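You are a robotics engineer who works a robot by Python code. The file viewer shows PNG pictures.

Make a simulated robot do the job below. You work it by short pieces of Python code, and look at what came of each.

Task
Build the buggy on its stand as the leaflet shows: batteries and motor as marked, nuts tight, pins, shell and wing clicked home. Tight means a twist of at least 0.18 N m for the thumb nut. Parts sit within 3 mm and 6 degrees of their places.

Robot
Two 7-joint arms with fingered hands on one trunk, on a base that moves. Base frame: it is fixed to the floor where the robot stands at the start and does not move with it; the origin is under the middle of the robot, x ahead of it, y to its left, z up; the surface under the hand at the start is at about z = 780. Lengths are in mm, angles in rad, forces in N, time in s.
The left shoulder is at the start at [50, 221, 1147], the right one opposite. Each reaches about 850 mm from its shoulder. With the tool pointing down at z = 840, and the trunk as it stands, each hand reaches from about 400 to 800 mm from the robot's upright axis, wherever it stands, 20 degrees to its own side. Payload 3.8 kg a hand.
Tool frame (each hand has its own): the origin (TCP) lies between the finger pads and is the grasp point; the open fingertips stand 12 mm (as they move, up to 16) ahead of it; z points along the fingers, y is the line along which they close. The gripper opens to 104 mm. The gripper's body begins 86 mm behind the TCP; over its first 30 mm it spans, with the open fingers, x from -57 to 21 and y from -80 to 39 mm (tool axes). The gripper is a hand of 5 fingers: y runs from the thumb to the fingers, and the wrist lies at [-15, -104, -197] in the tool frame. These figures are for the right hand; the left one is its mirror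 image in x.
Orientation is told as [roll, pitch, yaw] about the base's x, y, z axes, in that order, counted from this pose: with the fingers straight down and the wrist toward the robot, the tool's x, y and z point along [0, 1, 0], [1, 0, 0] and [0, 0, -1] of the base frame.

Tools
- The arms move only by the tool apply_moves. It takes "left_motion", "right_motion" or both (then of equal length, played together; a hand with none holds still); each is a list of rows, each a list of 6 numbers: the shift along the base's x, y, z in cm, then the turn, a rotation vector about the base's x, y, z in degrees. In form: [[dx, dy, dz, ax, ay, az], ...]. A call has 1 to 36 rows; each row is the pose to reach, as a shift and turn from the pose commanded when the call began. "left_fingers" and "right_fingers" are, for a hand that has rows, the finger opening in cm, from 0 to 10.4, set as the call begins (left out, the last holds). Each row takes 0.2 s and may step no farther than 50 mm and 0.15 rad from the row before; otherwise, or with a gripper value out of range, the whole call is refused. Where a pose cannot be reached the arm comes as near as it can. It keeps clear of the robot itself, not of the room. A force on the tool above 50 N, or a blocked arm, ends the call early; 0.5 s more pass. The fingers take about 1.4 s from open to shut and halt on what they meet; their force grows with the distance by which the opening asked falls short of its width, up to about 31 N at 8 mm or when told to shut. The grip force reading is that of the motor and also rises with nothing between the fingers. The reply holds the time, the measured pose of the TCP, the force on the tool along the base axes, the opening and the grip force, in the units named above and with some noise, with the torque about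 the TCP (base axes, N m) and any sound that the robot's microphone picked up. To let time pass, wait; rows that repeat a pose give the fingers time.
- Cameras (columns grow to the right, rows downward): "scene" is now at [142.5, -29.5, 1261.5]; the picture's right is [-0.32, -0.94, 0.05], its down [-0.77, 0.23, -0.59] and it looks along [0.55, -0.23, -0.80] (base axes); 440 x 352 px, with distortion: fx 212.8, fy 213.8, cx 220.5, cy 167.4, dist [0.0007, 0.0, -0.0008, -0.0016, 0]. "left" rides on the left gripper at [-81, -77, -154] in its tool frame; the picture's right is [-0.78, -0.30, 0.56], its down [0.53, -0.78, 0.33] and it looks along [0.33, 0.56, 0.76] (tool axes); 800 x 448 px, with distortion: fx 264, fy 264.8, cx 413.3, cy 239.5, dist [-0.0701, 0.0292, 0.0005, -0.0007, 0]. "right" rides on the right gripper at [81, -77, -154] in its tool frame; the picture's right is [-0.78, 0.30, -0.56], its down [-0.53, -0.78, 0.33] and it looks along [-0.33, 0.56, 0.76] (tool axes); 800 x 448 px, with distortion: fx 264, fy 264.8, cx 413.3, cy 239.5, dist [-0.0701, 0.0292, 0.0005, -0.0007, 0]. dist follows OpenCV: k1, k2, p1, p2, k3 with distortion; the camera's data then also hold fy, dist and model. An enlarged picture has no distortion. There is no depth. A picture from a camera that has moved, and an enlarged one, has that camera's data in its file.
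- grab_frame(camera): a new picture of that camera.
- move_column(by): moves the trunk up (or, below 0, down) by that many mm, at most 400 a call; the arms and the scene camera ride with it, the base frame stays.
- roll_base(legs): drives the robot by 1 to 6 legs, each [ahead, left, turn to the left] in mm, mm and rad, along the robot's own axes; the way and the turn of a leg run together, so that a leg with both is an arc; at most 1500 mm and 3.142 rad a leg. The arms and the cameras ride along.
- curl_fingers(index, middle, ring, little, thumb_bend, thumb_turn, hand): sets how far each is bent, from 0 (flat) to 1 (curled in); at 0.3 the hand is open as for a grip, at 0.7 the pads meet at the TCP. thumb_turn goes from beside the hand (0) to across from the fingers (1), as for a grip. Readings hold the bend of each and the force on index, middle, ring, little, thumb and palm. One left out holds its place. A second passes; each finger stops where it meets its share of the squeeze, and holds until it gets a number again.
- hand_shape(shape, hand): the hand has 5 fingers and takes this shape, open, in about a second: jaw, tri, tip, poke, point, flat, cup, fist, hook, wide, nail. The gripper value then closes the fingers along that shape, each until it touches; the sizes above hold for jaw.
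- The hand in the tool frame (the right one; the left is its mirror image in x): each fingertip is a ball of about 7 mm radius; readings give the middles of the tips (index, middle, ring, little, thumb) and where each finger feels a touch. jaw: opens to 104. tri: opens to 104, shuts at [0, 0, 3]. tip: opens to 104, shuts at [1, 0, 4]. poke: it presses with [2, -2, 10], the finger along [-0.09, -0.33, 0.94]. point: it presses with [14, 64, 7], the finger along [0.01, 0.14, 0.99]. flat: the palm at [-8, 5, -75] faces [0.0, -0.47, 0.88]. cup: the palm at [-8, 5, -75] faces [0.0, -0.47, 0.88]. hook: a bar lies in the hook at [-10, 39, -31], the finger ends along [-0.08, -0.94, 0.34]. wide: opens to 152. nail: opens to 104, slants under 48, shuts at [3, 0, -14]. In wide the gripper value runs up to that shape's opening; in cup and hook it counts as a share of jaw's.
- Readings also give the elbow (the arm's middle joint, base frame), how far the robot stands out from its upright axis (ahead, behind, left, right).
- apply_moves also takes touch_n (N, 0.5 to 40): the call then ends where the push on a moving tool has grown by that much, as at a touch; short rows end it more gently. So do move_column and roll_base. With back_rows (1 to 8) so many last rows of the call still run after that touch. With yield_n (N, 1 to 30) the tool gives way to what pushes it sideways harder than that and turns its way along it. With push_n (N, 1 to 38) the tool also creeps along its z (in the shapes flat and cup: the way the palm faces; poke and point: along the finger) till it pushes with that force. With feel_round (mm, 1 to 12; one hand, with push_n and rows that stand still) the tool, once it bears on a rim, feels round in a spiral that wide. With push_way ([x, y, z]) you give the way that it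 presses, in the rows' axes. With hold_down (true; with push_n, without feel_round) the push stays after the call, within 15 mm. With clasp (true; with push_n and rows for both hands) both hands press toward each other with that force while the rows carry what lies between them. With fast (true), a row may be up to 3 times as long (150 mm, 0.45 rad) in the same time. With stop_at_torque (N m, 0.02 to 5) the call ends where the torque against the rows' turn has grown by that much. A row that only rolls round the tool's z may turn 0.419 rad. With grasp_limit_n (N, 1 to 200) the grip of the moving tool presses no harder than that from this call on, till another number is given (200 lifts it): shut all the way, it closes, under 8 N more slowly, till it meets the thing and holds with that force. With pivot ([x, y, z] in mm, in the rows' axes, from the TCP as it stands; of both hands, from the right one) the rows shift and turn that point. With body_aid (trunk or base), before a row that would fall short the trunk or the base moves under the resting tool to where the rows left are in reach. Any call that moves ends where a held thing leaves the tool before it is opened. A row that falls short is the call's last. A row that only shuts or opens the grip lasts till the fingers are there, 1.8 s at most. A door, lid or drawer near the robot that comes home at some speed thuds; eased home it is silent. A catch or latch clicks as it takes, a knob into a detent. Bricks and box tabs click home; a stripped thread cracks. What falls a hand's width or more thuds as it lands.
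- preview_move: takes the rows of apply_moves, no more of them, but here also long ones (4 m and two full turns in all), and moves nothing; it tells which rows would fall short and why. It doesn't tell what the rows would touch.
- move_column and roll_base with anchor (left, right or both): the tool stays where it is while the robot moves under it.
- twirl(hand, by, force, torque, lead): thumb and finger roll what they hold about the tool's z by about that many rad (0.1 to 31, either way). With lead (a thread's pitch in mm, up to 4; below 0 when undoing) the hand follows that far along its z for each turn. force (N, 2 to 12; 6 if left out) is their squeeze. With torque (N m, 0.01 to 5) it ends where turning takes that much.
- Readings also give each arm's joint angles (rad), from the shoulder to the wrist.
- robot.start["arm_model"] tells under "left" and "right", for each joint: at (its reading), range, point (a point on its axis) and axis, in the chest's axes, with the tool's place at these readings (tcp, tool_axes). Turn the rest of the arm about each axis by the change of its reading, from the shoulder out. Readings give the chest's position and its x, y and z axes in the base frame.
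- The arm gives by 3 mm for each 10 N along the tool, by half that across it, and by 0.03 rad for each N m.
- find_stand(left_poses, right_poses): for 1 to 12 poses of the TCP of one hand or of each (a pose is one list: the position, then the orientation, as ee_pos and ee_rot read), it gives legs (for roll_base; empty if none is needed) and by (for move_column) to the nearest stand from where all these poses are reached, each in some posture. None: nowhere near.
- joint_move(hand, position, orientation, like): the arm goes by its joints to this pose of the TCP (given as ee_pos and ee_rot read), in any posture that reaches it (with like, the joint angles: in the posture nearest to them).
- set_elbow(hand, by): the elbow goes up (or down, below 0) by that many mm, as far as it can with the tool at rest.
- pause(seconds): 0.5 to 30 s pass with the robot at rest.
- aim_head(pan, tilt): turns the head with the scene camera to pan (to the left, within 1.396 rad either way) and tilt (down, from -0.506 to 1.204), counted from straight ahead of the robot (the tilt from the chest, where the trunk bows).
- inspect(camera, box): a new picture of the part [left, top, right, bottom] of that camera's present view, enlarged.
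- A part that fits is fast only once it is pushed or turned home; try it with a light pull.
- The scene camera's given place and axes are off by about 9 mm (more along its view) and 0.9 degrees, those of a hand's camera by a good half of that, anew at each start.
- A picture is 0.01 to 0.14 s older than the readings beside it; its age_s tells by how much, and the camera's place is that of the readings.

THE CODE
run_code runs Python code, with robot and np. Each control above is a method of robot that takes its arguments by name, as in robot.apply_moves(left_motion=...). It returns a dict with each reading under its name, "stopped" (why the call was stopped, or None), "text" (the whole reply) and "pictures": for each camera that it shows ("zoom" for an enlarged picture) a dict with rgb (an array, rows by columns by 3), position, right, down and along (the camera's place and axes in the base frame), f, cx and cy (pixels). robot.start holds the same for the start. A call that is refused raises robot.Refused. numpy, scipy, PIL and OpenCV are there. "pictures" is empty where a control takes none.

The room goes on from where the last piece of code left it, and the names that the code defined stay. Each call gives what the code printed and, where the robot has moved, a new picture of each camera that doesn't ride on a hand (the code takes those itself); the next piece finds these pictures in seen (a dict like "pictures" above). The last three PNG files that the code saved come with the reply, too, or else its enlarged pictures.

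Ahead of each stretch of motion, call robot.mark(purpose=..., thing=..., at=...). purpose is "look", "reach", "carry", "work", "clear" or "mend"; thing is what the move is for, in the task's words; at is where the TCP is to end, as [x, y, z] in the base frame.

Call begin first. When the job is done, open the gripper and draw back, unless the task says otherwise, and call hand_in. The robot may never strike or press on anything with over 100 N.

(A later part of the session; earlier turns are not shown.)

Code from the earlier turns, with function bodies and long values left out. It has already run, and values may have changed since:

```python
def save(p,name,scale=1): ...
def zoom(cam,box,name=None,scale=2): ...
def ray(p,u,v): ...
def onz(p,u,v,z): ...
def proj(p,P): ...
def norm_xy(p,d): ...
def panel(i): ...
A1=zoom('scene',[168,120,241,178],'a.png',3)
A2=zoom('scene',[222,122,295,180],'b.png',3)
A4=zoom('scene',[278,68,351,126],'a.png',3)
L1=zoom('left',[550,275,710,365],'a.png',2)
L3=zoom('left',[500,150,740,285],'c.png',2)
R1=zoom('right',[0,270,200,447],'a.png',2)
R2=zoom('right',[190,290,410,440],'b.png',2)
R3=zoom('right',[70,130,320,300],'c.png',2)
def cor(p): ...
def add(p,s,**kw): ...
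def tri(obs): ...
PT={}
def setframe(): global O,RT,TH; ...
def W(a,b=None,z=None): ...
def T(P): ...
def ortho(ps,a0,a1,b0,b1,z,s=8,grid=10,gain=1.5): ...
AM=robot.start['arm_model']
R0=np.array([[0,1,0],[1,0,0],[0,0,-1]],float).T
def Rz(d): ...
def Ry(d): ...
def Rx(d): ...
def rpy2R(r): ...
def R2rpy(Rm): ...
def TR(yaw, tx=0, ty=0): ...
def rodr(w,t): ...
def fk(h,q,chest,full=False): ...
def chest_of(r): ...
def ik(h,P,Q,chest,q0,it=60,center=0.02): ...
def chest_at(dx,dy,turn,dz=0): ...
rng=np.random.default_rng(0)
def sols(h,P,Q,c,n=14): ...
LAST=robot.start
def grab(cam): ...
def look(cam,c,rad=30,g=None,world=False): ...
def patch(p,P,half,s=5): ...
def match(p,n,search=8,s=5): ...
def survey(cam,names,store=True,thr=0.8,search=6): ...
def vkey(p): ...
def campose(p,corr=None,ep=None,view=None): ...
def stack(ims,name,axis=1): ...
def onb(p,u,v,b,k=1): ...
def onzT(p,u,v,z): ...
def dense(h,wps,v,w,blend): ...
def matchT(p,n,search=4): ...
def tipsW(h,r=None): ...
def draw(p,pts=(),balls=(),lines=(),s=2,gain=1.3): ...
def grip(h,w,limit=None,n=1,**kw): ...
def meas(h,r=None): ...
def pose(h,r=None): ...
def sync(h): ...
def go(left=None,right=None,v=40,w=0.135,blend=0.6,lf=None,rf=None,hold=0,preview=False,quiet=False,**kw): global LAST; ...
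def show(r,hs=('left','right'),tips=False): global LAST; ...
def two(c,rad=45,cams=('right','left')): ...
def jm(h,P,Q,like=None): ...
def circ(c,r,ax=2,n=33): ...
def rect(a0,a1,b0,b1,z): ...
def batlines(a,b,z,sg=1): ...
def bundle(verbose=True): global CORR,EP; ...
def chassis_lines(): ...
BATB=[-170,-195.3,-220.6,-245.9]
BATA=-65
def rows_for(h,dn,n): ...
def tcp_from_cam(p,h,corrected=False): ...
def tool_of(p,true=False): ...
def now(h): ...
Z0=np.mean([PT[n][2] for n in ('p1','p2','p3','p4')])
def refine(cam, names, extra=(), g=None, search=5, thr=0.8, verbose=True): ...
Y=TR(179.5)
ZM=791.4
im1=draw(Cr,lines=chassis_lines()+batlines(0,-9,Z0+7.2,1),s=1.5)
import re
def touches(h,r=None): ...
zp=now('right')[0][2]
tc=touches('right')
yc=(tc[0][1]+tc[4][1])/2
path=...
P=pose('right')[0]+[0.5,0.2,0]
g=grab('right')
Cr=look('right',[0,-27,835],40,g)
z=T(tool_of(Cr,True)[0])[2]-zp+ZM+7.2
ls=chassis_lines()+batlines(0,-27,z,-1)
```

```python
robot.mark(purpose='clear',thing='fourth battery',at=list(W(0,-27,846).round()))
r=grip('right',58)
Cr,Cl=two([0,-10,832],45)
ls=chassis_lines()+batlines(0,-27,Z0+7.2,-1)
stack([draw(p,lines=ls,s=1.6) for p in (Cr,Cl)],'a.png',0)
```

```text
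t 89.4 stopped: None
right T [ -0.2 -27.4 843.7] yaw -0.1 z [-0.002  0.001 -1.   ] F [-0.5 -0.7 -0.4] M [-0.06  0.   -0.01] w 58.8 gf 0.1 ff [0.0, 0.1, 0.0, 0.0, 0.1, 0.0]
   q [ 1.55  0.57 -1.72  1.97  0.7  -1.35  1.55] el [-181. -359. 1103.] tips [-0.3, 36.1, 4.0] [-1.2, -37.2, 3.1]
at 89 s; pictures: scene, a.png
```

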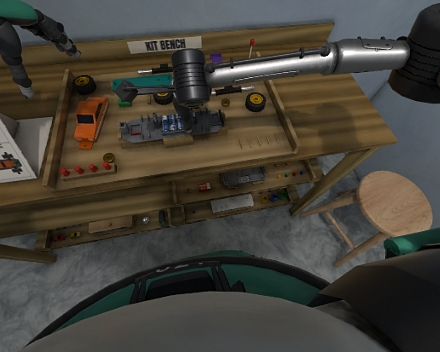

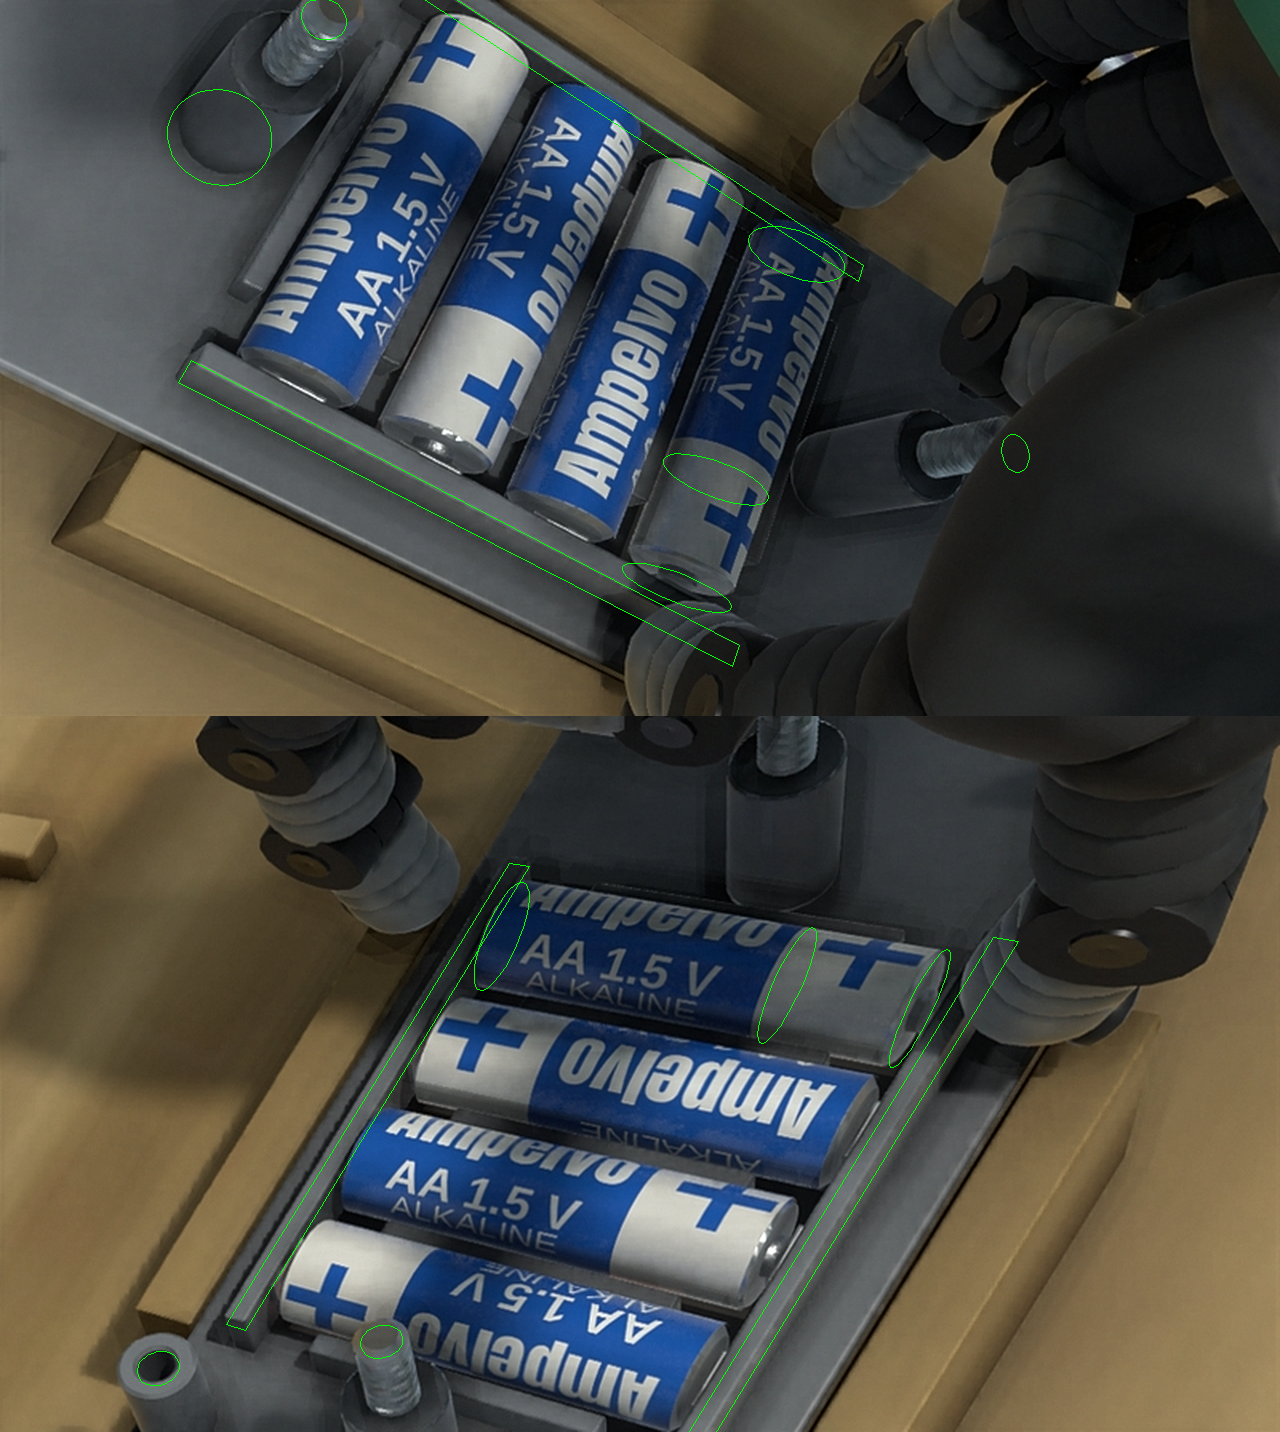

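```python
for n in PT: 
    if n[:2] not in('mo','bp'): print(n,T(PT[n]).round(1),end='; ')
a=ortho(L1,-40,40,55,140,Z0+5,s=10,grid=5); b=ortho(A1,-40,40,55,140,Z0+5,s=10,grid=5)
stack([a,b],'a.png')
a=ortho(R1,-40,40,-135,-55,Z0+5,s=10,grid=5); b=ortho(A2,-40,40,-135,-55,Z0+5,s=10,grid=5)
stack([a,b],'b.png')
a=np.concatenate([ortho(p,105,145,110,160,805.5,s=12,grid=5) for p in (L3,R3)],1); b=np.concatenate([ortho(p,170,210,-220,-170,806.4,s=12,grid=5) for p in (R2,A4)],1)
stack([a,b],'c.png',0)
```

```text
ahole [ 190.7 -240.9  809.5]; asock [ 30.5  50.  840.2]; ax1L [249.9  89.  801.2]; ax1R [249.9 -60.1 801.2]; ax2L [123.9 -91.8 801.4]; ax2R [ 128.8 -241.   801.3]; dhL [207.7 131.9 794.4]; dhR [207.8  37.8 794.3]; m1 [-17.1  27.1 823.1]; m2 [ 17.    8.9 822.8]; m3 [-17.   -9.1 822.7]; m4 [ 16.9 -27.1 822.9]; nut2 [  79.  -147.9  802.5]; p1 [ 18.8  27.2 822.9]; p2 [-15.3   9.1 822.7]; p3 [ 18.8  -8.9 822.9]; p4 [-15.3 -26.9 822.8]; studL [  0.   47.1 863.2]; studR [ -0.  -47.1 863.5]; w2 [132.6  26.4 816.3]; w3 [192.9 -82.1 816.2]; nut1 [-53.7 172.3 802.6]; pin1 [-84.9 260.1 822. ]; pin2 [-85.  230.2 821.7]; pin3 [-85.1 199.9 822.2]; pin4 [-85. 170. 822.]; rc1 [130.4 142.6 805.8]; rc2 [128.5 126.7 805.4]; rc3 [118.7 127.8 805.4]; rc4 [120.4 143.7 806.2]; shF [ -4.3 233.6 793.4]; shR [152.8 201.8 793.5]; wg2 [ 233.6 -165.2  847.1]; wg3 [ 145.8 -164.3  848.8]; wg4 [ 144.4 -129.   849.2];
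at 89 s; pictures: a.png, b.png, c.png
```

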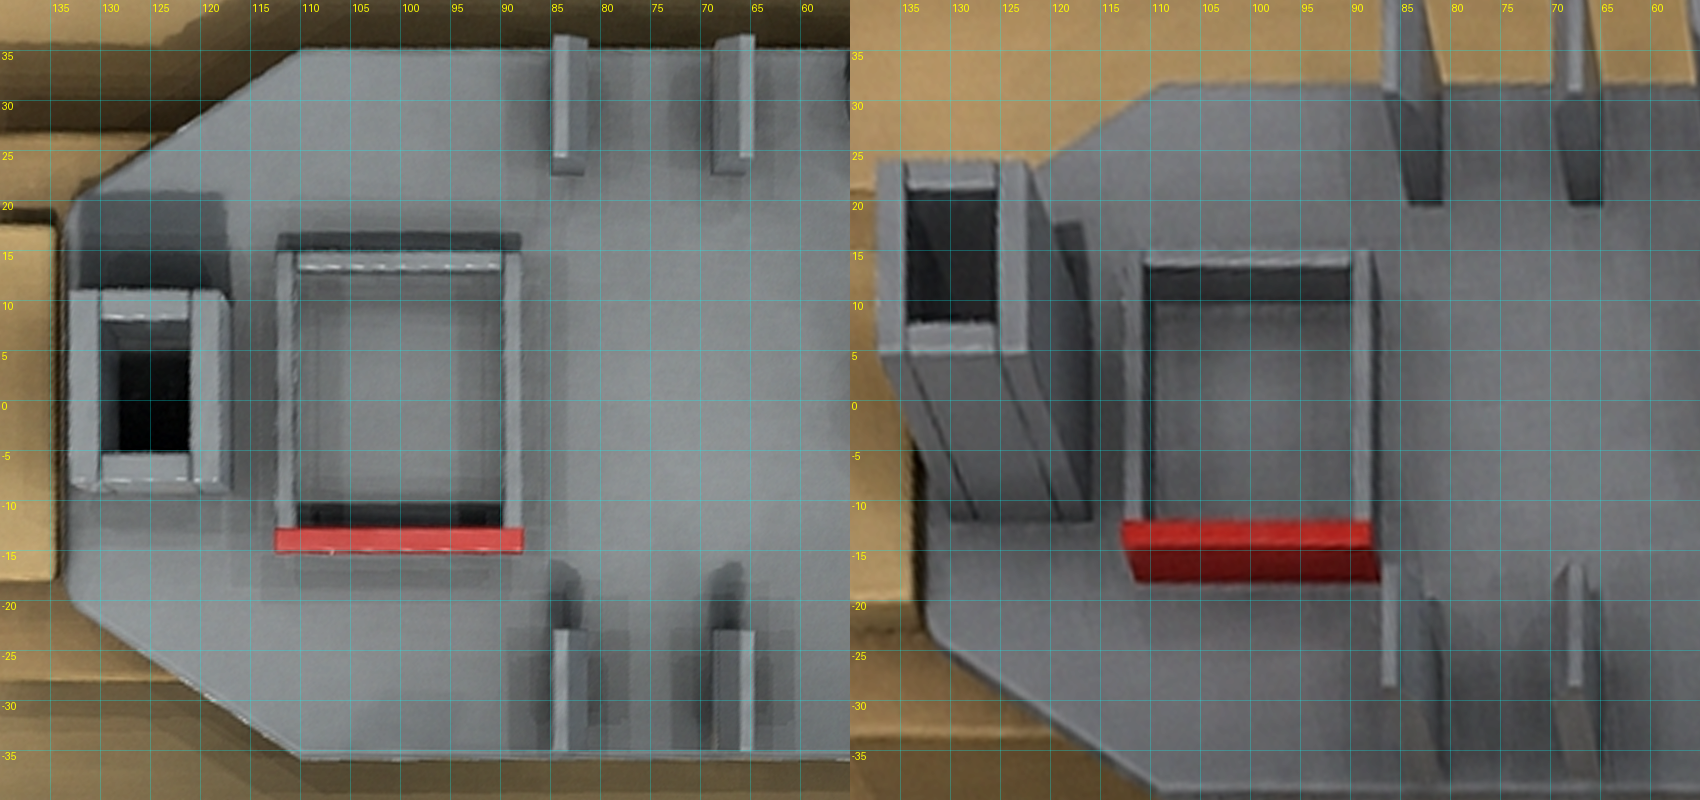

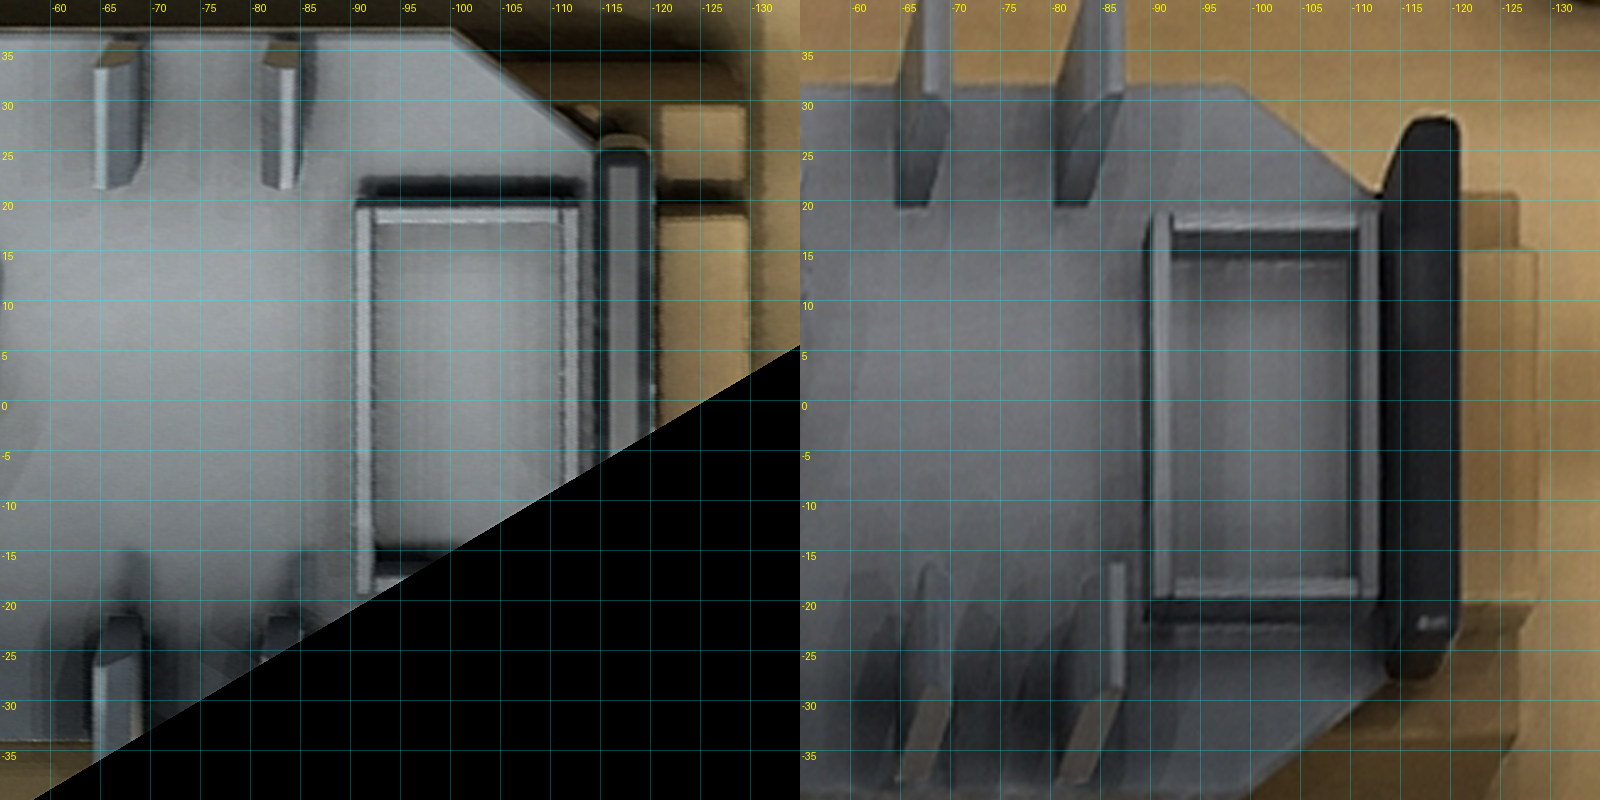

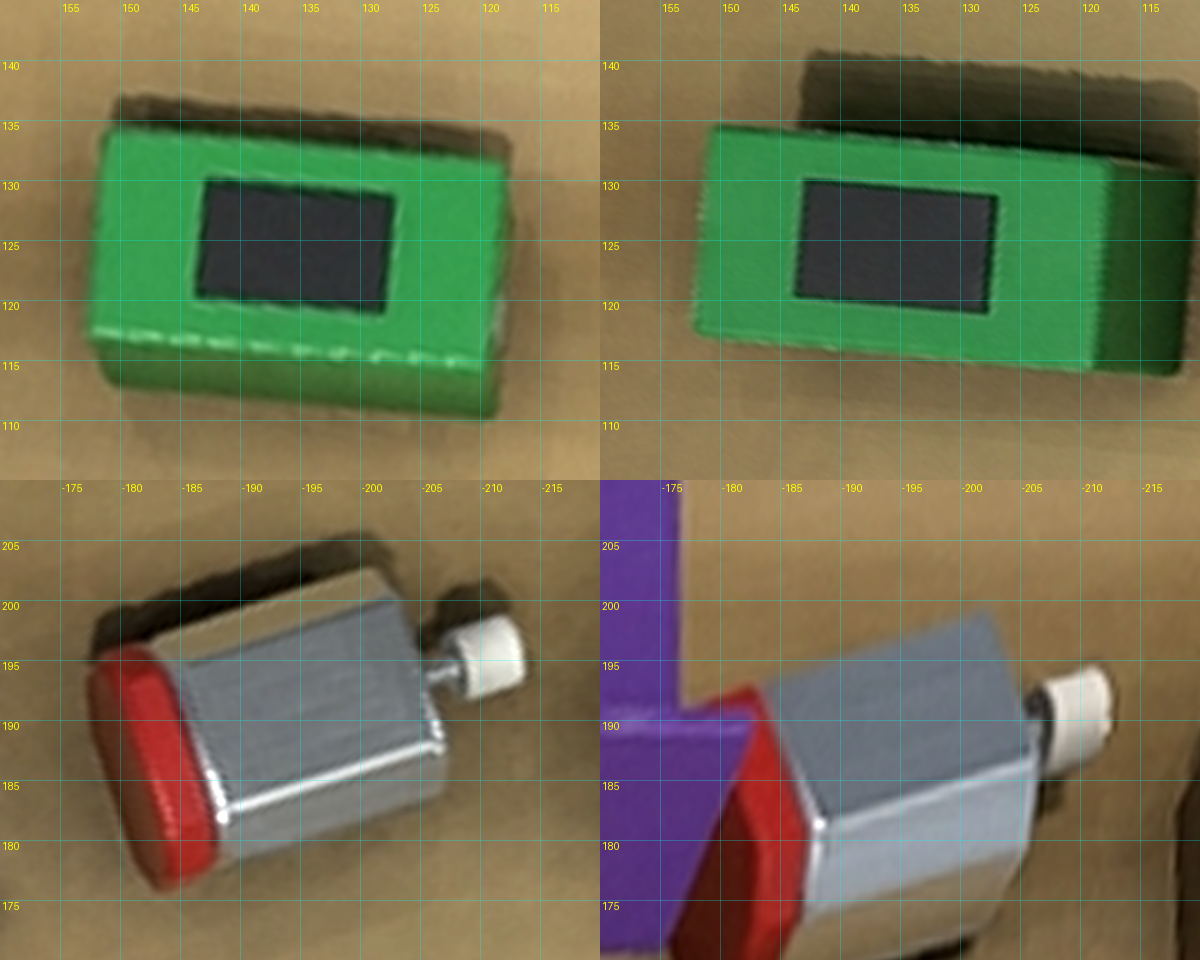

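```python
def TL(yaw,la=0,lb=0,base=None):
    # tool down with bench yaw; the hand leans toward +a by la and toward +b by lb (degrees)
    return RT@Ry(la)@Rx(-lb)@Rz(yaw)@R0
ch=chest_of(LAST); print(T(ch[0]))
tasks=[('motor pick','right',[190,-198,804],TR(10,0,16)),
('motor down','right',[-10,-190,804],TR(83,0,16)),('motor regrasp','right',[-10,-190,804],TR(0)),('motor place','right',[0,100,838],TR(0)),
('rec pick R','right',[124.5,135,804],TR(85)),('rec place R','right',[0,-101,836],TR(0)),
('ax2 pick','right',[126,-166,814],TL(92,-30)),('ax2 place','right',[0,-75,845],TL(0,0,30)),
('ax1 pick L','left',[250,14,814],TL(-90,-30)),('ax1 place L','left',[0,75,845],TL(0,0,-30)),
('ax1 pick R','right',[250,14,814],TL(90,-30)),('ax1 place R','right',[0,75,845],TL(0,0,30)),
('deck L','left',[208,85,790],TR(0)),('deck R','right',[208,85,790],TR(0)),('deck place L','left',[0,0,850],TR(0)),
('nut L','left',[-54,172,802],TR(-20)),('pin L','left',[-85,170,820],TR(-40)),
('shell R','right',[74,218,815],TR(78.5)),('shell place R','right',[0,0,875],TR(179.5)),
('w1','left',[210,250,808],TL(-90,-45)),('wnear R','right',[-80,-75,830],TL(90,-45)),('wnear L','left',[-80,75,830],TL(-90,-45))]
print(RT.T@TR(10,0,16))
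def best(h,P,Q,c,n=8):
    lim=np.array(AM[h]['range']); out=[]; sg=1 if h=='right' else 1
    for k in range(n):
        q0=np.array([rng.uniform(.2,1.6),rng.uniform(0.1,1.1),rng.uniform(-1.6,0),1.6,rng.uniform(0,2),-1.3,rng.uniform(-2,1.5)])
        q,e,m,el=ik(h,W(P),Q,c,q0,it=40)
        if e<2 and q[5]<0.3 and q[1]<1.6: out.append((m,q,el))
    return max(out,key=lambda x:x[0]) if out else None
def moved(da,db=0,dz=0): return ch[0]+RT@[da,db,dz],ch[1]
for nm,h,P,Q in tasks:
    out=[]
    for c in (moved(0),moved(60),moved(100),moved(100,60)):
        b=best(h,P,Q,c,6); out.append('  -- ' if b is None else '%.2f/%.1f'%(b[0],b[1][3]))
    print('%-14s'%nm,out)
```

```text
[-473.23765513   -2.13826928 1154.1       ]
[[-0.16692134  0.98480775 -0.04786392]
 [ 0.94665797  0.17364818  0.27144981]
 [ 0.27563736  0.         -0.9612617 ]]
motor pick     ['1.00/1.1', '1.05/1.4', '0.87/1.6', '0.93/1.6']
motor down     ['0.56/1.4', '0.75/1.7', '0.66/1.9', '0.71/1.8']
motor regrasp  ['0.38/2.1', '0.18/2.3', '0.06/2.5', '0.07/2.4']
motor place    ['0.53/1.6', '0.31/1.8', '0.23/1.9', '0.40/2.1']
rec pick R     ['  -- ', '0.42/0.9', '0.52/1.2', '0.68/1.3']
rec place R    ['0.43/2.1', '0.23/2.3', '0.11/2.4', '0.04/2.5']
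ax2 pick       ['1.07/1.4', '0.79/1.7', '0.62/1.9', '0.67/1.8']
ax2 place      ['0.26/1.8', '0.24/2.0', '0.26/2.1', '0.24/2.3']
ax1 pick L     ['  -- ', '0.75/1.0', '0.86/1.3', '0.75/1.2']
ax1 place L    ['0.25/1.9', '0.26/2.0', '0.24/2.2', '0.24/2.0']
ax1 pick R     ['  -- ', '0.65/1.0', '0.78/1.2', '0.95/1.3']
ax1 place R    ['0.23/1.3', '0.21/1.5', '0.18/1.6', '0.14/1.9']
deck L         ['0.72/1.0', '0.86/1.4', '0.78/1.6', '0.69/1.5']
deck R         ['  -- ', '0.34/0.9', '0.45/1.2', '0.59/1.3']
deck place L   ['0.52/1.9', '0.38/2.1', '0.26/2.3', '0.38/2.1']
nut L          ['0.26/2.3', '0.07/2.4', '  -- ', '  -- ']
pin L          ['0.21/2.3', '0.02/2.5', '  -- ', '  -- ']
shell R        ['0.01/0.4', '0.28/1.0', '0.35/1.2', '0.53/1.4']
shell place R  ['0.13/0.8', '0.25/1.2', '0.31/1.4', '0.31/1.6']
w1             ['0.99/1.1', '1.10/1.4', '0.91/1.6', '0.85/1.7']
wnear R        ['0.13/2.4', '  -- ', '  -- ', '  -- ']
wnear L        ['0.12/2.4', '  -- ', '  -- ', '  -- ']
at 89 s; pictures: none, as the robot has not moved
```

```python
QM=TL(12,0,17)
robot.mark(purpose='reach',thing='motor',at=list(W(191.7,-196.2,805).round()))
P=pose('right')[0]
r=go(right=[([P[0],P[1],890],TR(0),25),([150,-150,915],QM),([191.7,-183,885],QM),([191.7,-188,848],QM,18)],rf=34)
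g=refine('right',['w3','dhR','w2'])
save(g,'r.png',2)
Cl=look('left',[190,-200,860],80); Cs=look('scene',[190,-200,860],80)
save(Cl,'l.png',2); save(Cs,'s.png',2.5)
```

```text
t 92.5 stopped: None
right T [ 189.  -189.8  848.4] yaw 11.4 z [-0.002 -0.291 -0.957] F [ 0.5  0.6 -0.3] M [ 0.01 -0.04  0.  ] w 30.7 gf 0.0 ff [0.1, 0.0, 0.0, 0.0, 0.1, 0.1]
   q [ 1.6   0.54 -1.7   1.23  0.96 -1.    0.62] el [-175. -347. 1119.] tips [0.1, 23.7, 3.9] [0.0, -25.2, 2.7]
no marks
at 92 s; pictures: scene, r.png, l.png, s.png
```

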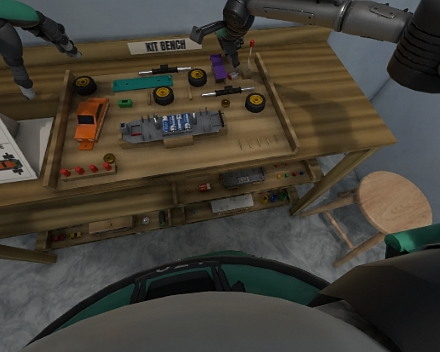

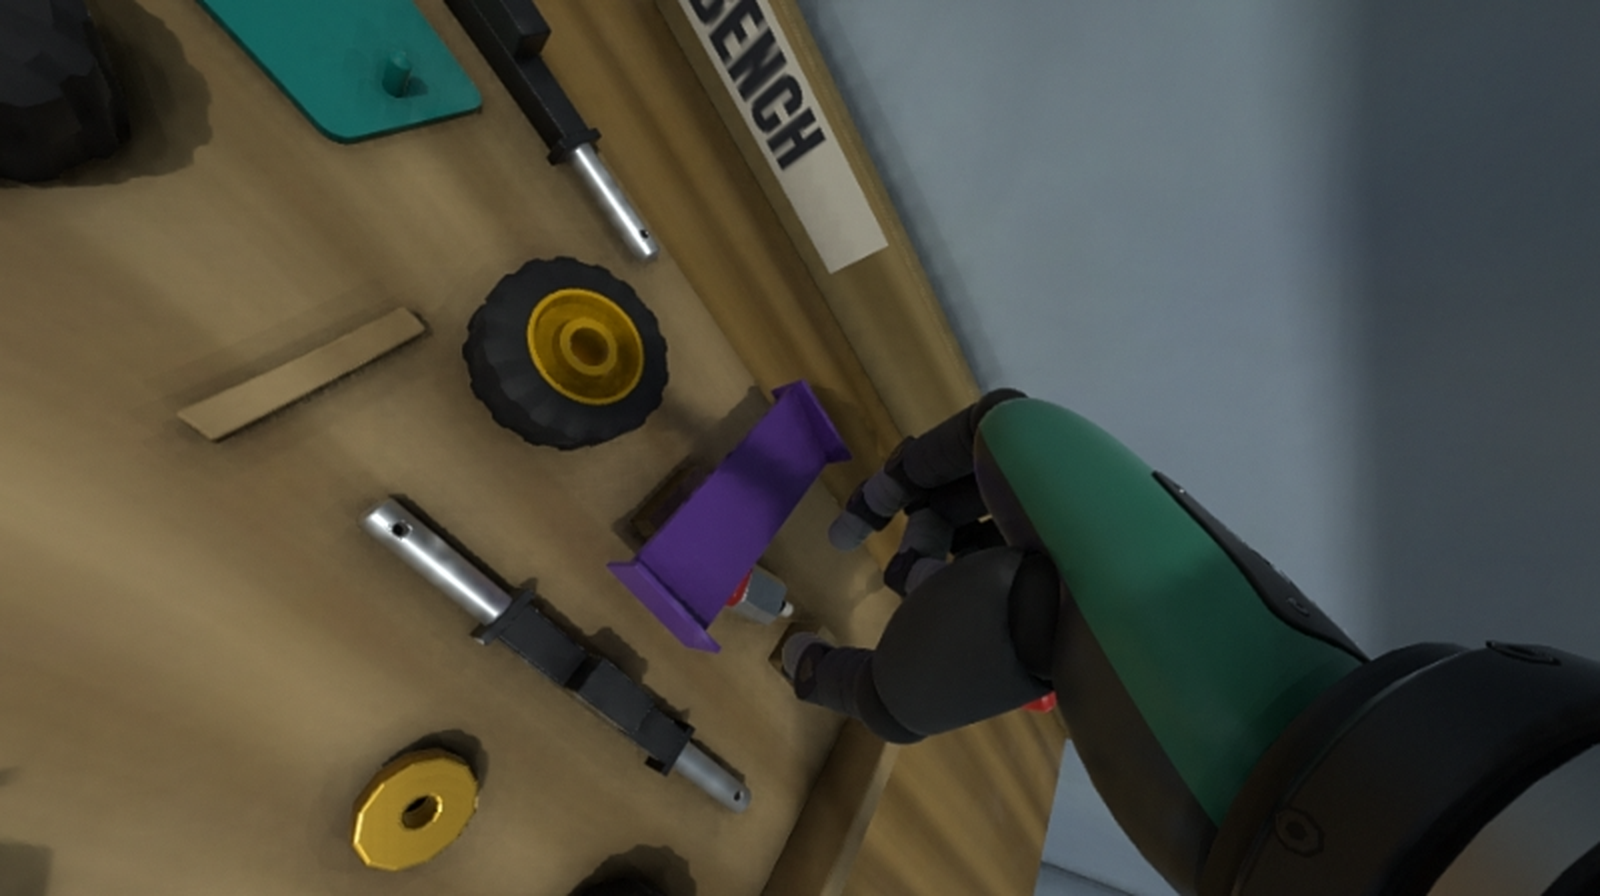

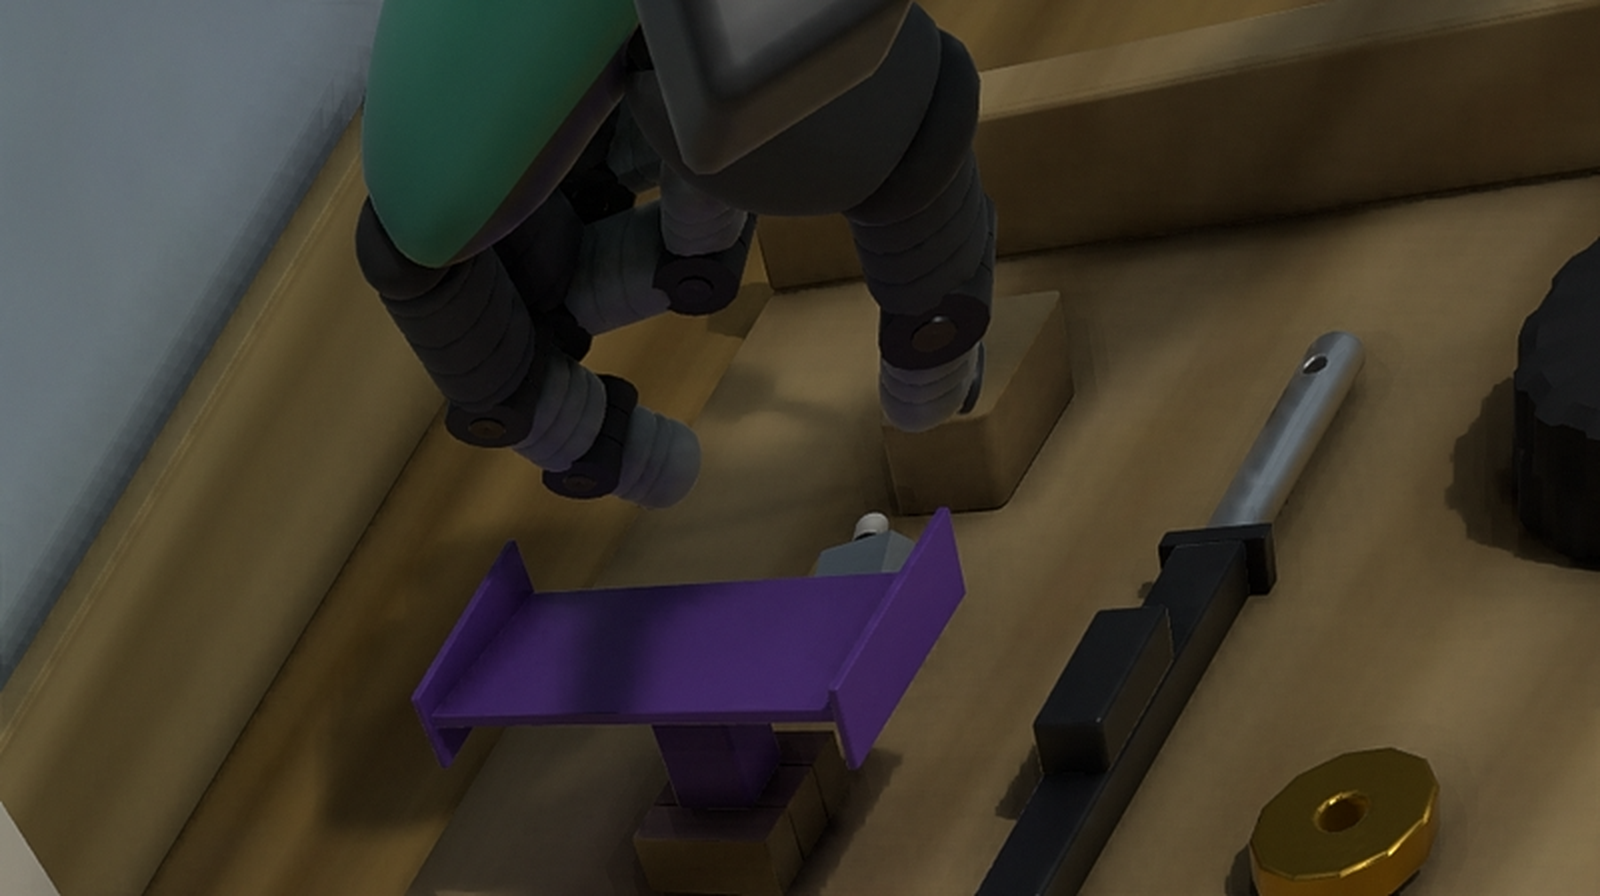

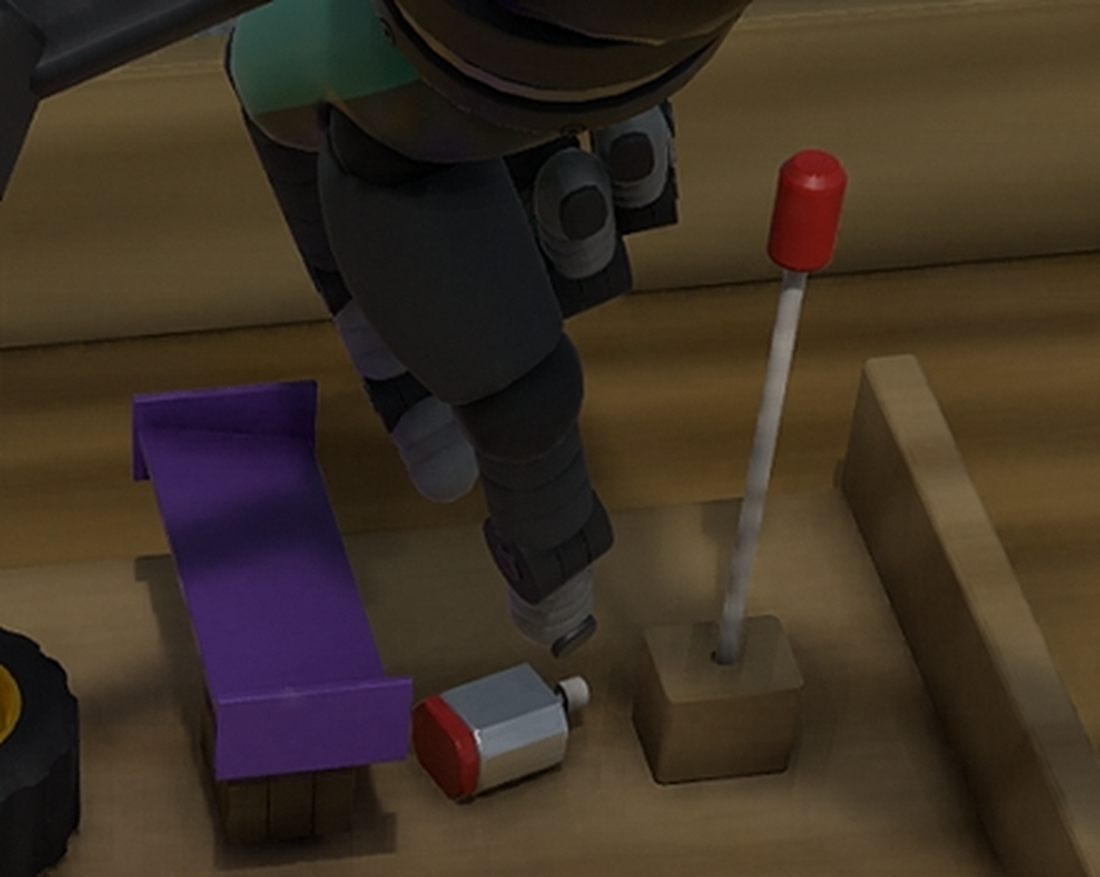

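```python
QM=TL(14,0,15)
d=now('right')[0]-pose('right')[0]; print(d)
r=go(right=[([191.7,-196,822],QM,8),([191.7,-196.4,805.3],QM,6)],touch_n=2.5,rf=32)
print(now('right')[0])
Cr=look('right',[191,-196,805],35); Cs=look('scene',[190,-200,850],80)
tp=tool_of(Cr,True)[0]+np.array(LAST['right_fingertips'])@tool_of(Cr,True)[1].T; print(T(tp[0]),T(tp[4]))
draw(Cr,balls=[(tp[0],7),(tp[4],7)],s=1.5).save('r.png'); save(Cs,'s.png',2.5)
```

```text
[-0.28252928 -1.34436176  0.75144999]
t 95.5 stopped: stopped in row 9 (right hand): the force on the tool changed by as much as was asked; the commanded pose now lies on the row's line, as far along as the tool got
right T [ 190.8 -198.1  804.7] yaw 13.3 z [ 0.001 -0.256 -0.967] F [-0.1  0.4  0.3] M [0.04 0.01 0.02] w 32.3 gf 0.0 ff [0.1, 0.0, 0.0, 0.0, 0.0, 0.1]
   q [ 1.54  0.55 -1.73  1.18  0.97 -0.88  0.59] el [-177. -350. 1098.] tips [1.4, 22.4, 2.3] [0.0, -23.4, 3.2]
  > stopped in row 9 (right hand): the force on the tool changed by as much as was asked; the commanded pose now lies on the row's line, as far along as the tool got
[ 191.38393842 -198.11600829  804.78240918]
[ 212.82451375 -192.26388111  800.90112887] [ 168.65107183 -204.28350611  803.05650441]
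at 95 s; pictures: scene, r.png, s.png
```

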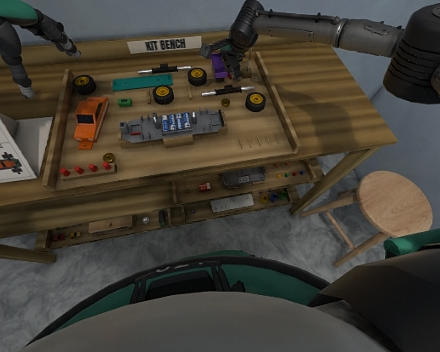

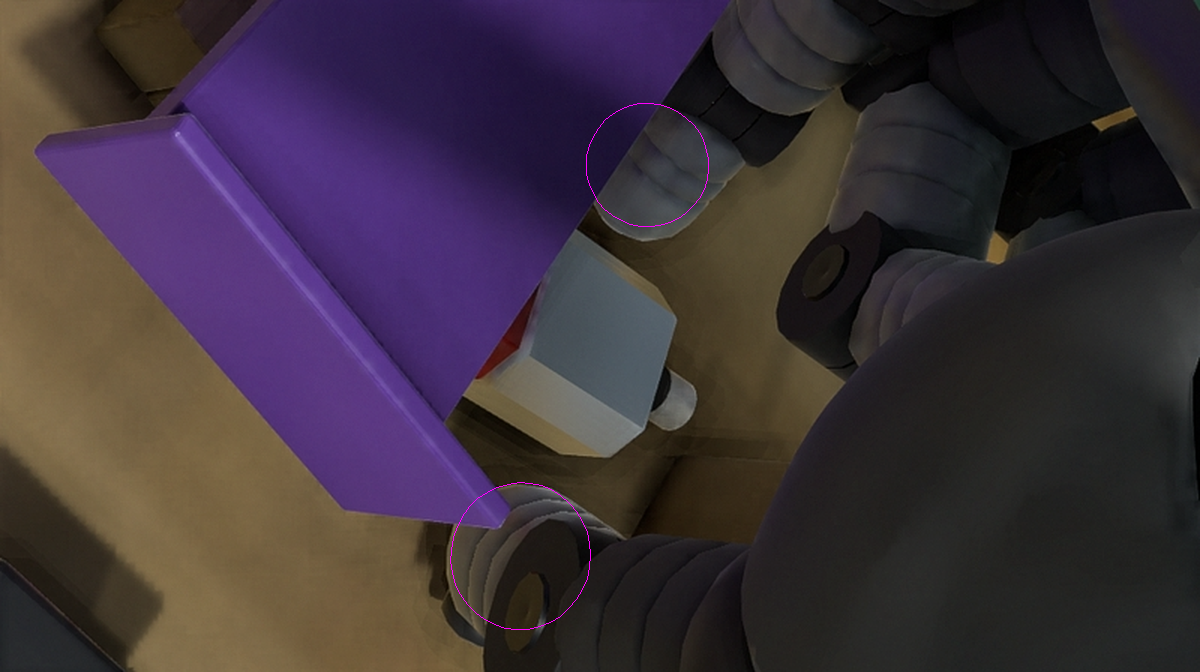

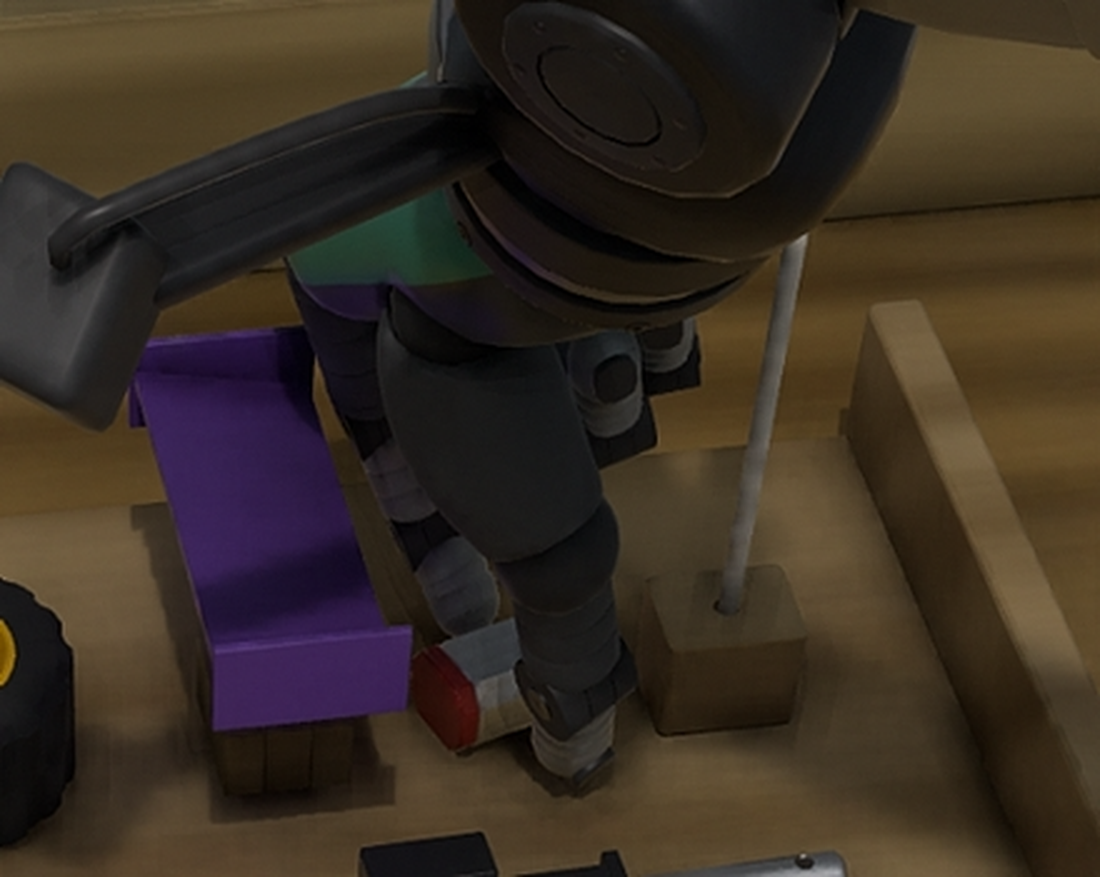

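```python
P=pose('right')[0]
r=go(right=[(P+[0,0.5,0.8],QM,1.5)],rf=0,grasp_limit_n=9,hold=4,blend=0.3)
Pm,Qm=now('right'); print(Pm)
robot.mark(purpose='carry',thing='motor',at=list(W(3,-175,806).round()))
QD=RT@Rz(73)@RT.T@QM
r=go(right=[([191.7,-196,825],QM,12),([191.7,-186,875],QM,25),([150,-165,895],RT@Rz(15)@RT.T@QM),([10,-175,860],QD),([3,-175,825],QD,20),([3,-175,812],QD,10)],
     left=[([20,215,1030],TR(-30))])
r=go(right=[([3,-175,803],QD,4)],touch_n=2.5,blend=0.3)
Cr=look('right',[3,-175,803],35); Cs=look('scene',[3,-175,803],50); Cl=look('left',[3,-175,803],35)
stack([ortho(p,-25,35,-200,-150,ZM+15,s=10,grid=5) for p in (Cr,Cs,Cl) if p],'a.png'); save(Cr,'r.png',1.5)
```

```text
t 97.2 stopped: None
right T [ 191.3 -197.9  805. ] yaw 13.5 z [-0.002 -0.259 -0.966] F [-0.3  0.3 -0.7] M [-0.02 -0.02  0.  ] w 16.1 gf 4.4 ff [4.4, 0.0, 0.1, 0.0, 4.3, 0.0]
   q [ 1.54  0.54 -1.73  1.17  0.98 -0.88  0.58] el [-176. -348. 1099.] tips [0.9, 15.2, 3.9] [-0.2, -15.6, 3.3]
  > right_touch: [[-0.1, 9.0, 5.6], -, -, -, [1.4, -9.8, 4.4]]
[ 191.52933672 -198.30787044  806.5229963 ]
t 101.2 stopped: None
left T [  19.   214.8 1030.2] yaw -30.0 z [-0.004  0.001 -1.   ] F [ 0.2  0.7 -0.7] M [ 0.02 -0.   -0.01] w 103.6 gf 0.1 ff [0.0, 0.1, 0.0, 0.0, 0.1, 0.0]
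   q [ 1.26  1.16 -0.83  2.01  1.39 -1.32  0.26] el [-298.  477. 1112.] tips [-5.2, 58.4, 2.6] [-0.3, -59.1, 2.6]
right T [   2.8 -175.7  813.1] yaw 86.3 z [ 0.242 -0.078 -0.967] F [ 0.5  0.1 -0.2] M [-0.01  0.04  0.01] w 16.4 gf 4.8 ff [4.3, 0.0, 0.0, 0.0, 4.2, 0.0]
   q [ 1.45  1.08 -1.66  1.84  1.69 -0.74 -0.98] el [-280. -469. 1105.] tips [1.4, 15.7, 4.0] [-0.1, -14.6, 2.8]
  > right_touch: [[0.2, 10.8, 4.5], -, -, -, [0.8, -8.6, 3.8]]
t 102.8 stopped: stopped in row 4 (right hand): the force on the tool changed by as much as was asked; the commanded pose now lies on the row's line, as far along as the tool got
right T [   3.9 -174.4  806.9] yaw 86.8 z [ 0.251 -0.079 -0.965] F [-0.5 -0.3  1. ] M [ 0.02 -0.03  0.07] w 15.0 gf 5.0 ff [6.2, 0.0, 0.1, 0.0, 5.6, 0.0]
   q [ 1.44  1.07 -1.66  1.83  1.68 -0.73 -1.  ] el [-279. -468. 1102.] tips [-0.3, 15.2, 3.5] [-0.2, -15.9, 3.3]
  > right_touch: [[0.7, 11.3, 5.7], -, -, -, [0.7, -10.9, 4.4]]
  > stopped in row 4 (right hand): the force on the tool changed by as much as was asked; the commanded pose now lies on the row's line, as far along as the tool got
at 103 s; pictures: scene, a.png, r.png
```

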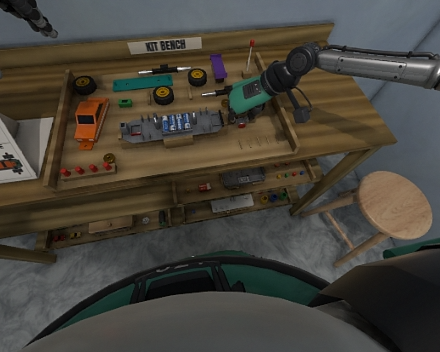

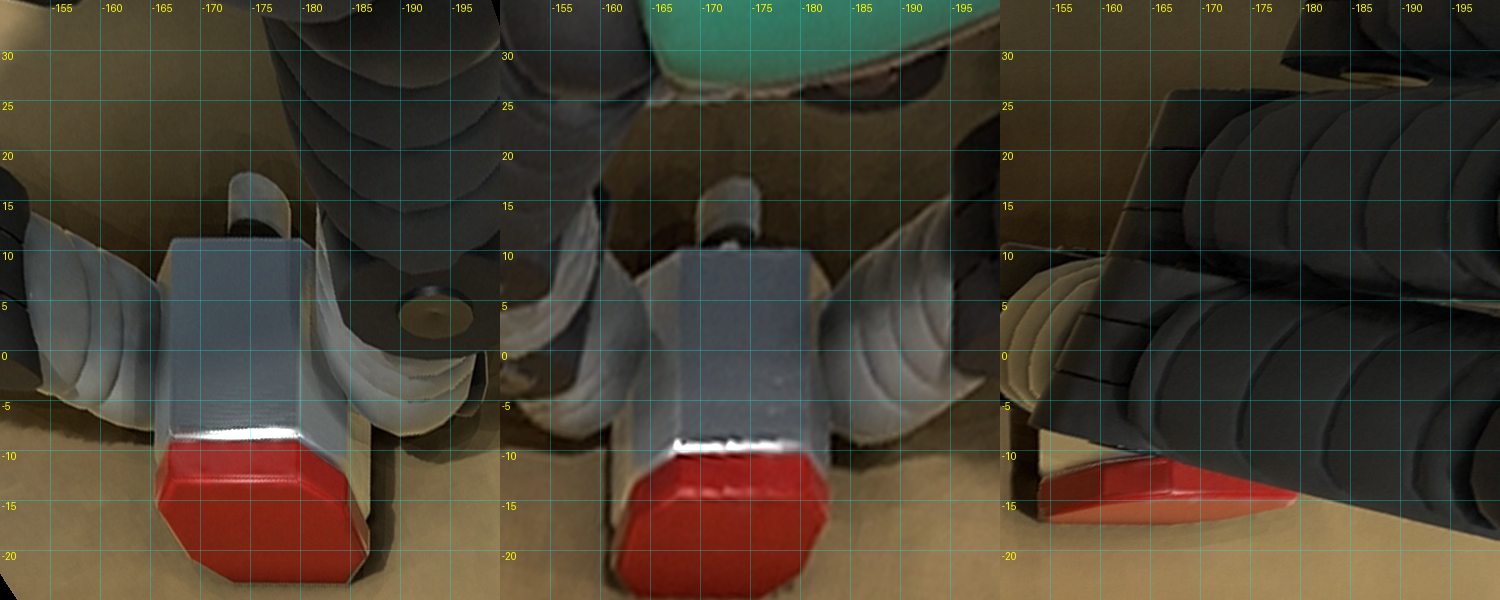

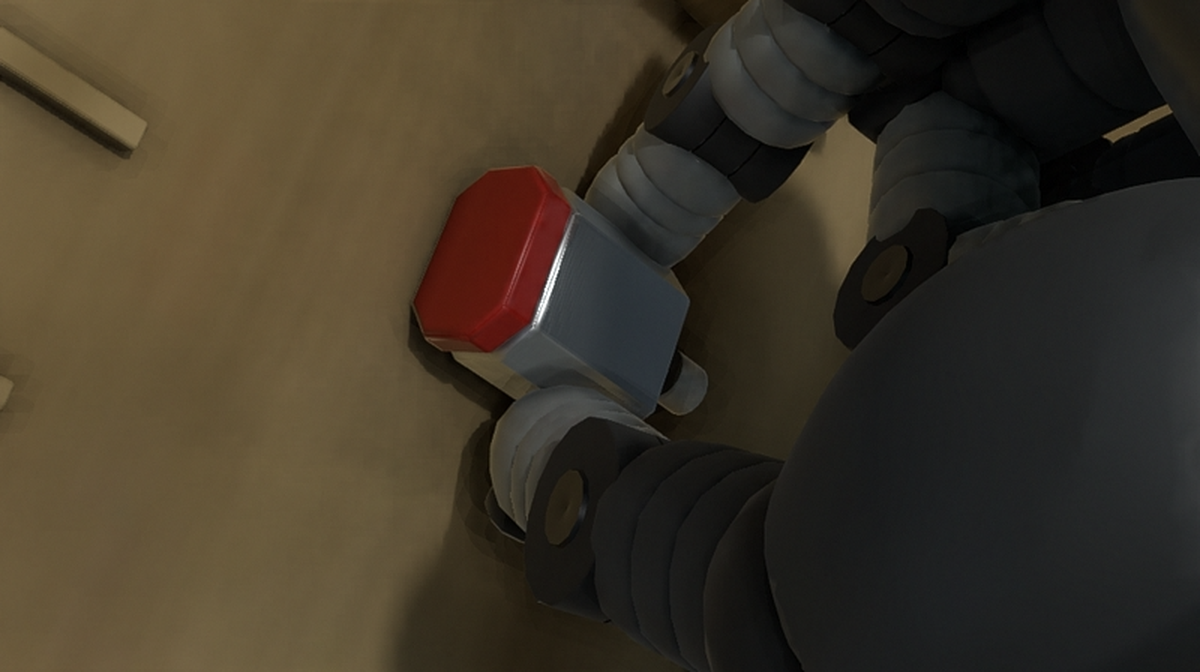

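```python
robot.mark(purpose='reach',thing='motor (by its ends)',at=list(W(3,-173.5,804).round()))
r=grip('right',46)
r=go(right=[([3.5,-174,818],TL(70,-8),10),([3,-173.5,818],TR(0)),([3,-173.5,805],TR(0),6)],hold=1)
print(now('right')[0])
Cr=look('right',[3,-175,803],35); Cs=look('scene',[3,-175,803],50); Cl=look('left',[3,-175,803],35)
tp=tool_of(Cr,True)[0]+np.array(LAST['right_fingertips'])@tool_of(Cr,True)[1].T; print(T(tp[0]),T(tp[4]))
stack([ortho(p,-35,40,-200,-150,ZM+7.5,s=10,grid=5) for p in (Cr,Cs,Cl) if p],'a.png')
stack([draw(p,balls=[(tp[0],7),(tp[4],7)],s=1.5) for p in (Cr,Cl)],'r.png',0)
```

```text
t 104.5 stopped: None
right T [   2.9 -178.5  805.9] yaw 86.8 z [ 0.25  -0.076 -0.965] F [-1.6 -9.1  3.3] M [ 0.22 -0.    0.08] w 46.3 gf 0.1 ff [11.7, 0.0, 0.1, 0.0, 0.0, 0.0]
   q [ 1.43  1.08 -1.66  1.83  1.69 -0.73 -1.01] el [-279. -467. 1104.] tips [0.5, 28.8, 3.3] [0.2, -31.2, 3.3]
  > right_touch: [[4.4, 47.2, -25.6], -, -, -, -]
t 108.2 stopped: None
right T [   1.8 -173.7  804.1] yaw -0.2 z [-0.003  0.004 -1.   ] F [0.4 0.3 1. ] M [0.   0.   0.02] w 46.3 gf 0.1 ff [0.9, 0.0, 0.0, 0.0, 0.0, 0.0]
   q [ 1.29  1.02 -1.57  2.08  0.57 -1.12  1.3 ] el [-275. -458. 1077.] tips [-0.1, 29.6, 3.7] [0.2, -31.2, 3.3]
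  > right_touch: [[3.1, 32.5, 12.6], -, -, -, -]
[   3.17859753 -173.00665117  804.27946552]
[  32.76906872 -173.23199537  800.50942114] [ -28.02761917 -172.63513611  801.05393984]
at 108 s; pictures: scene, a.png, r.png
```

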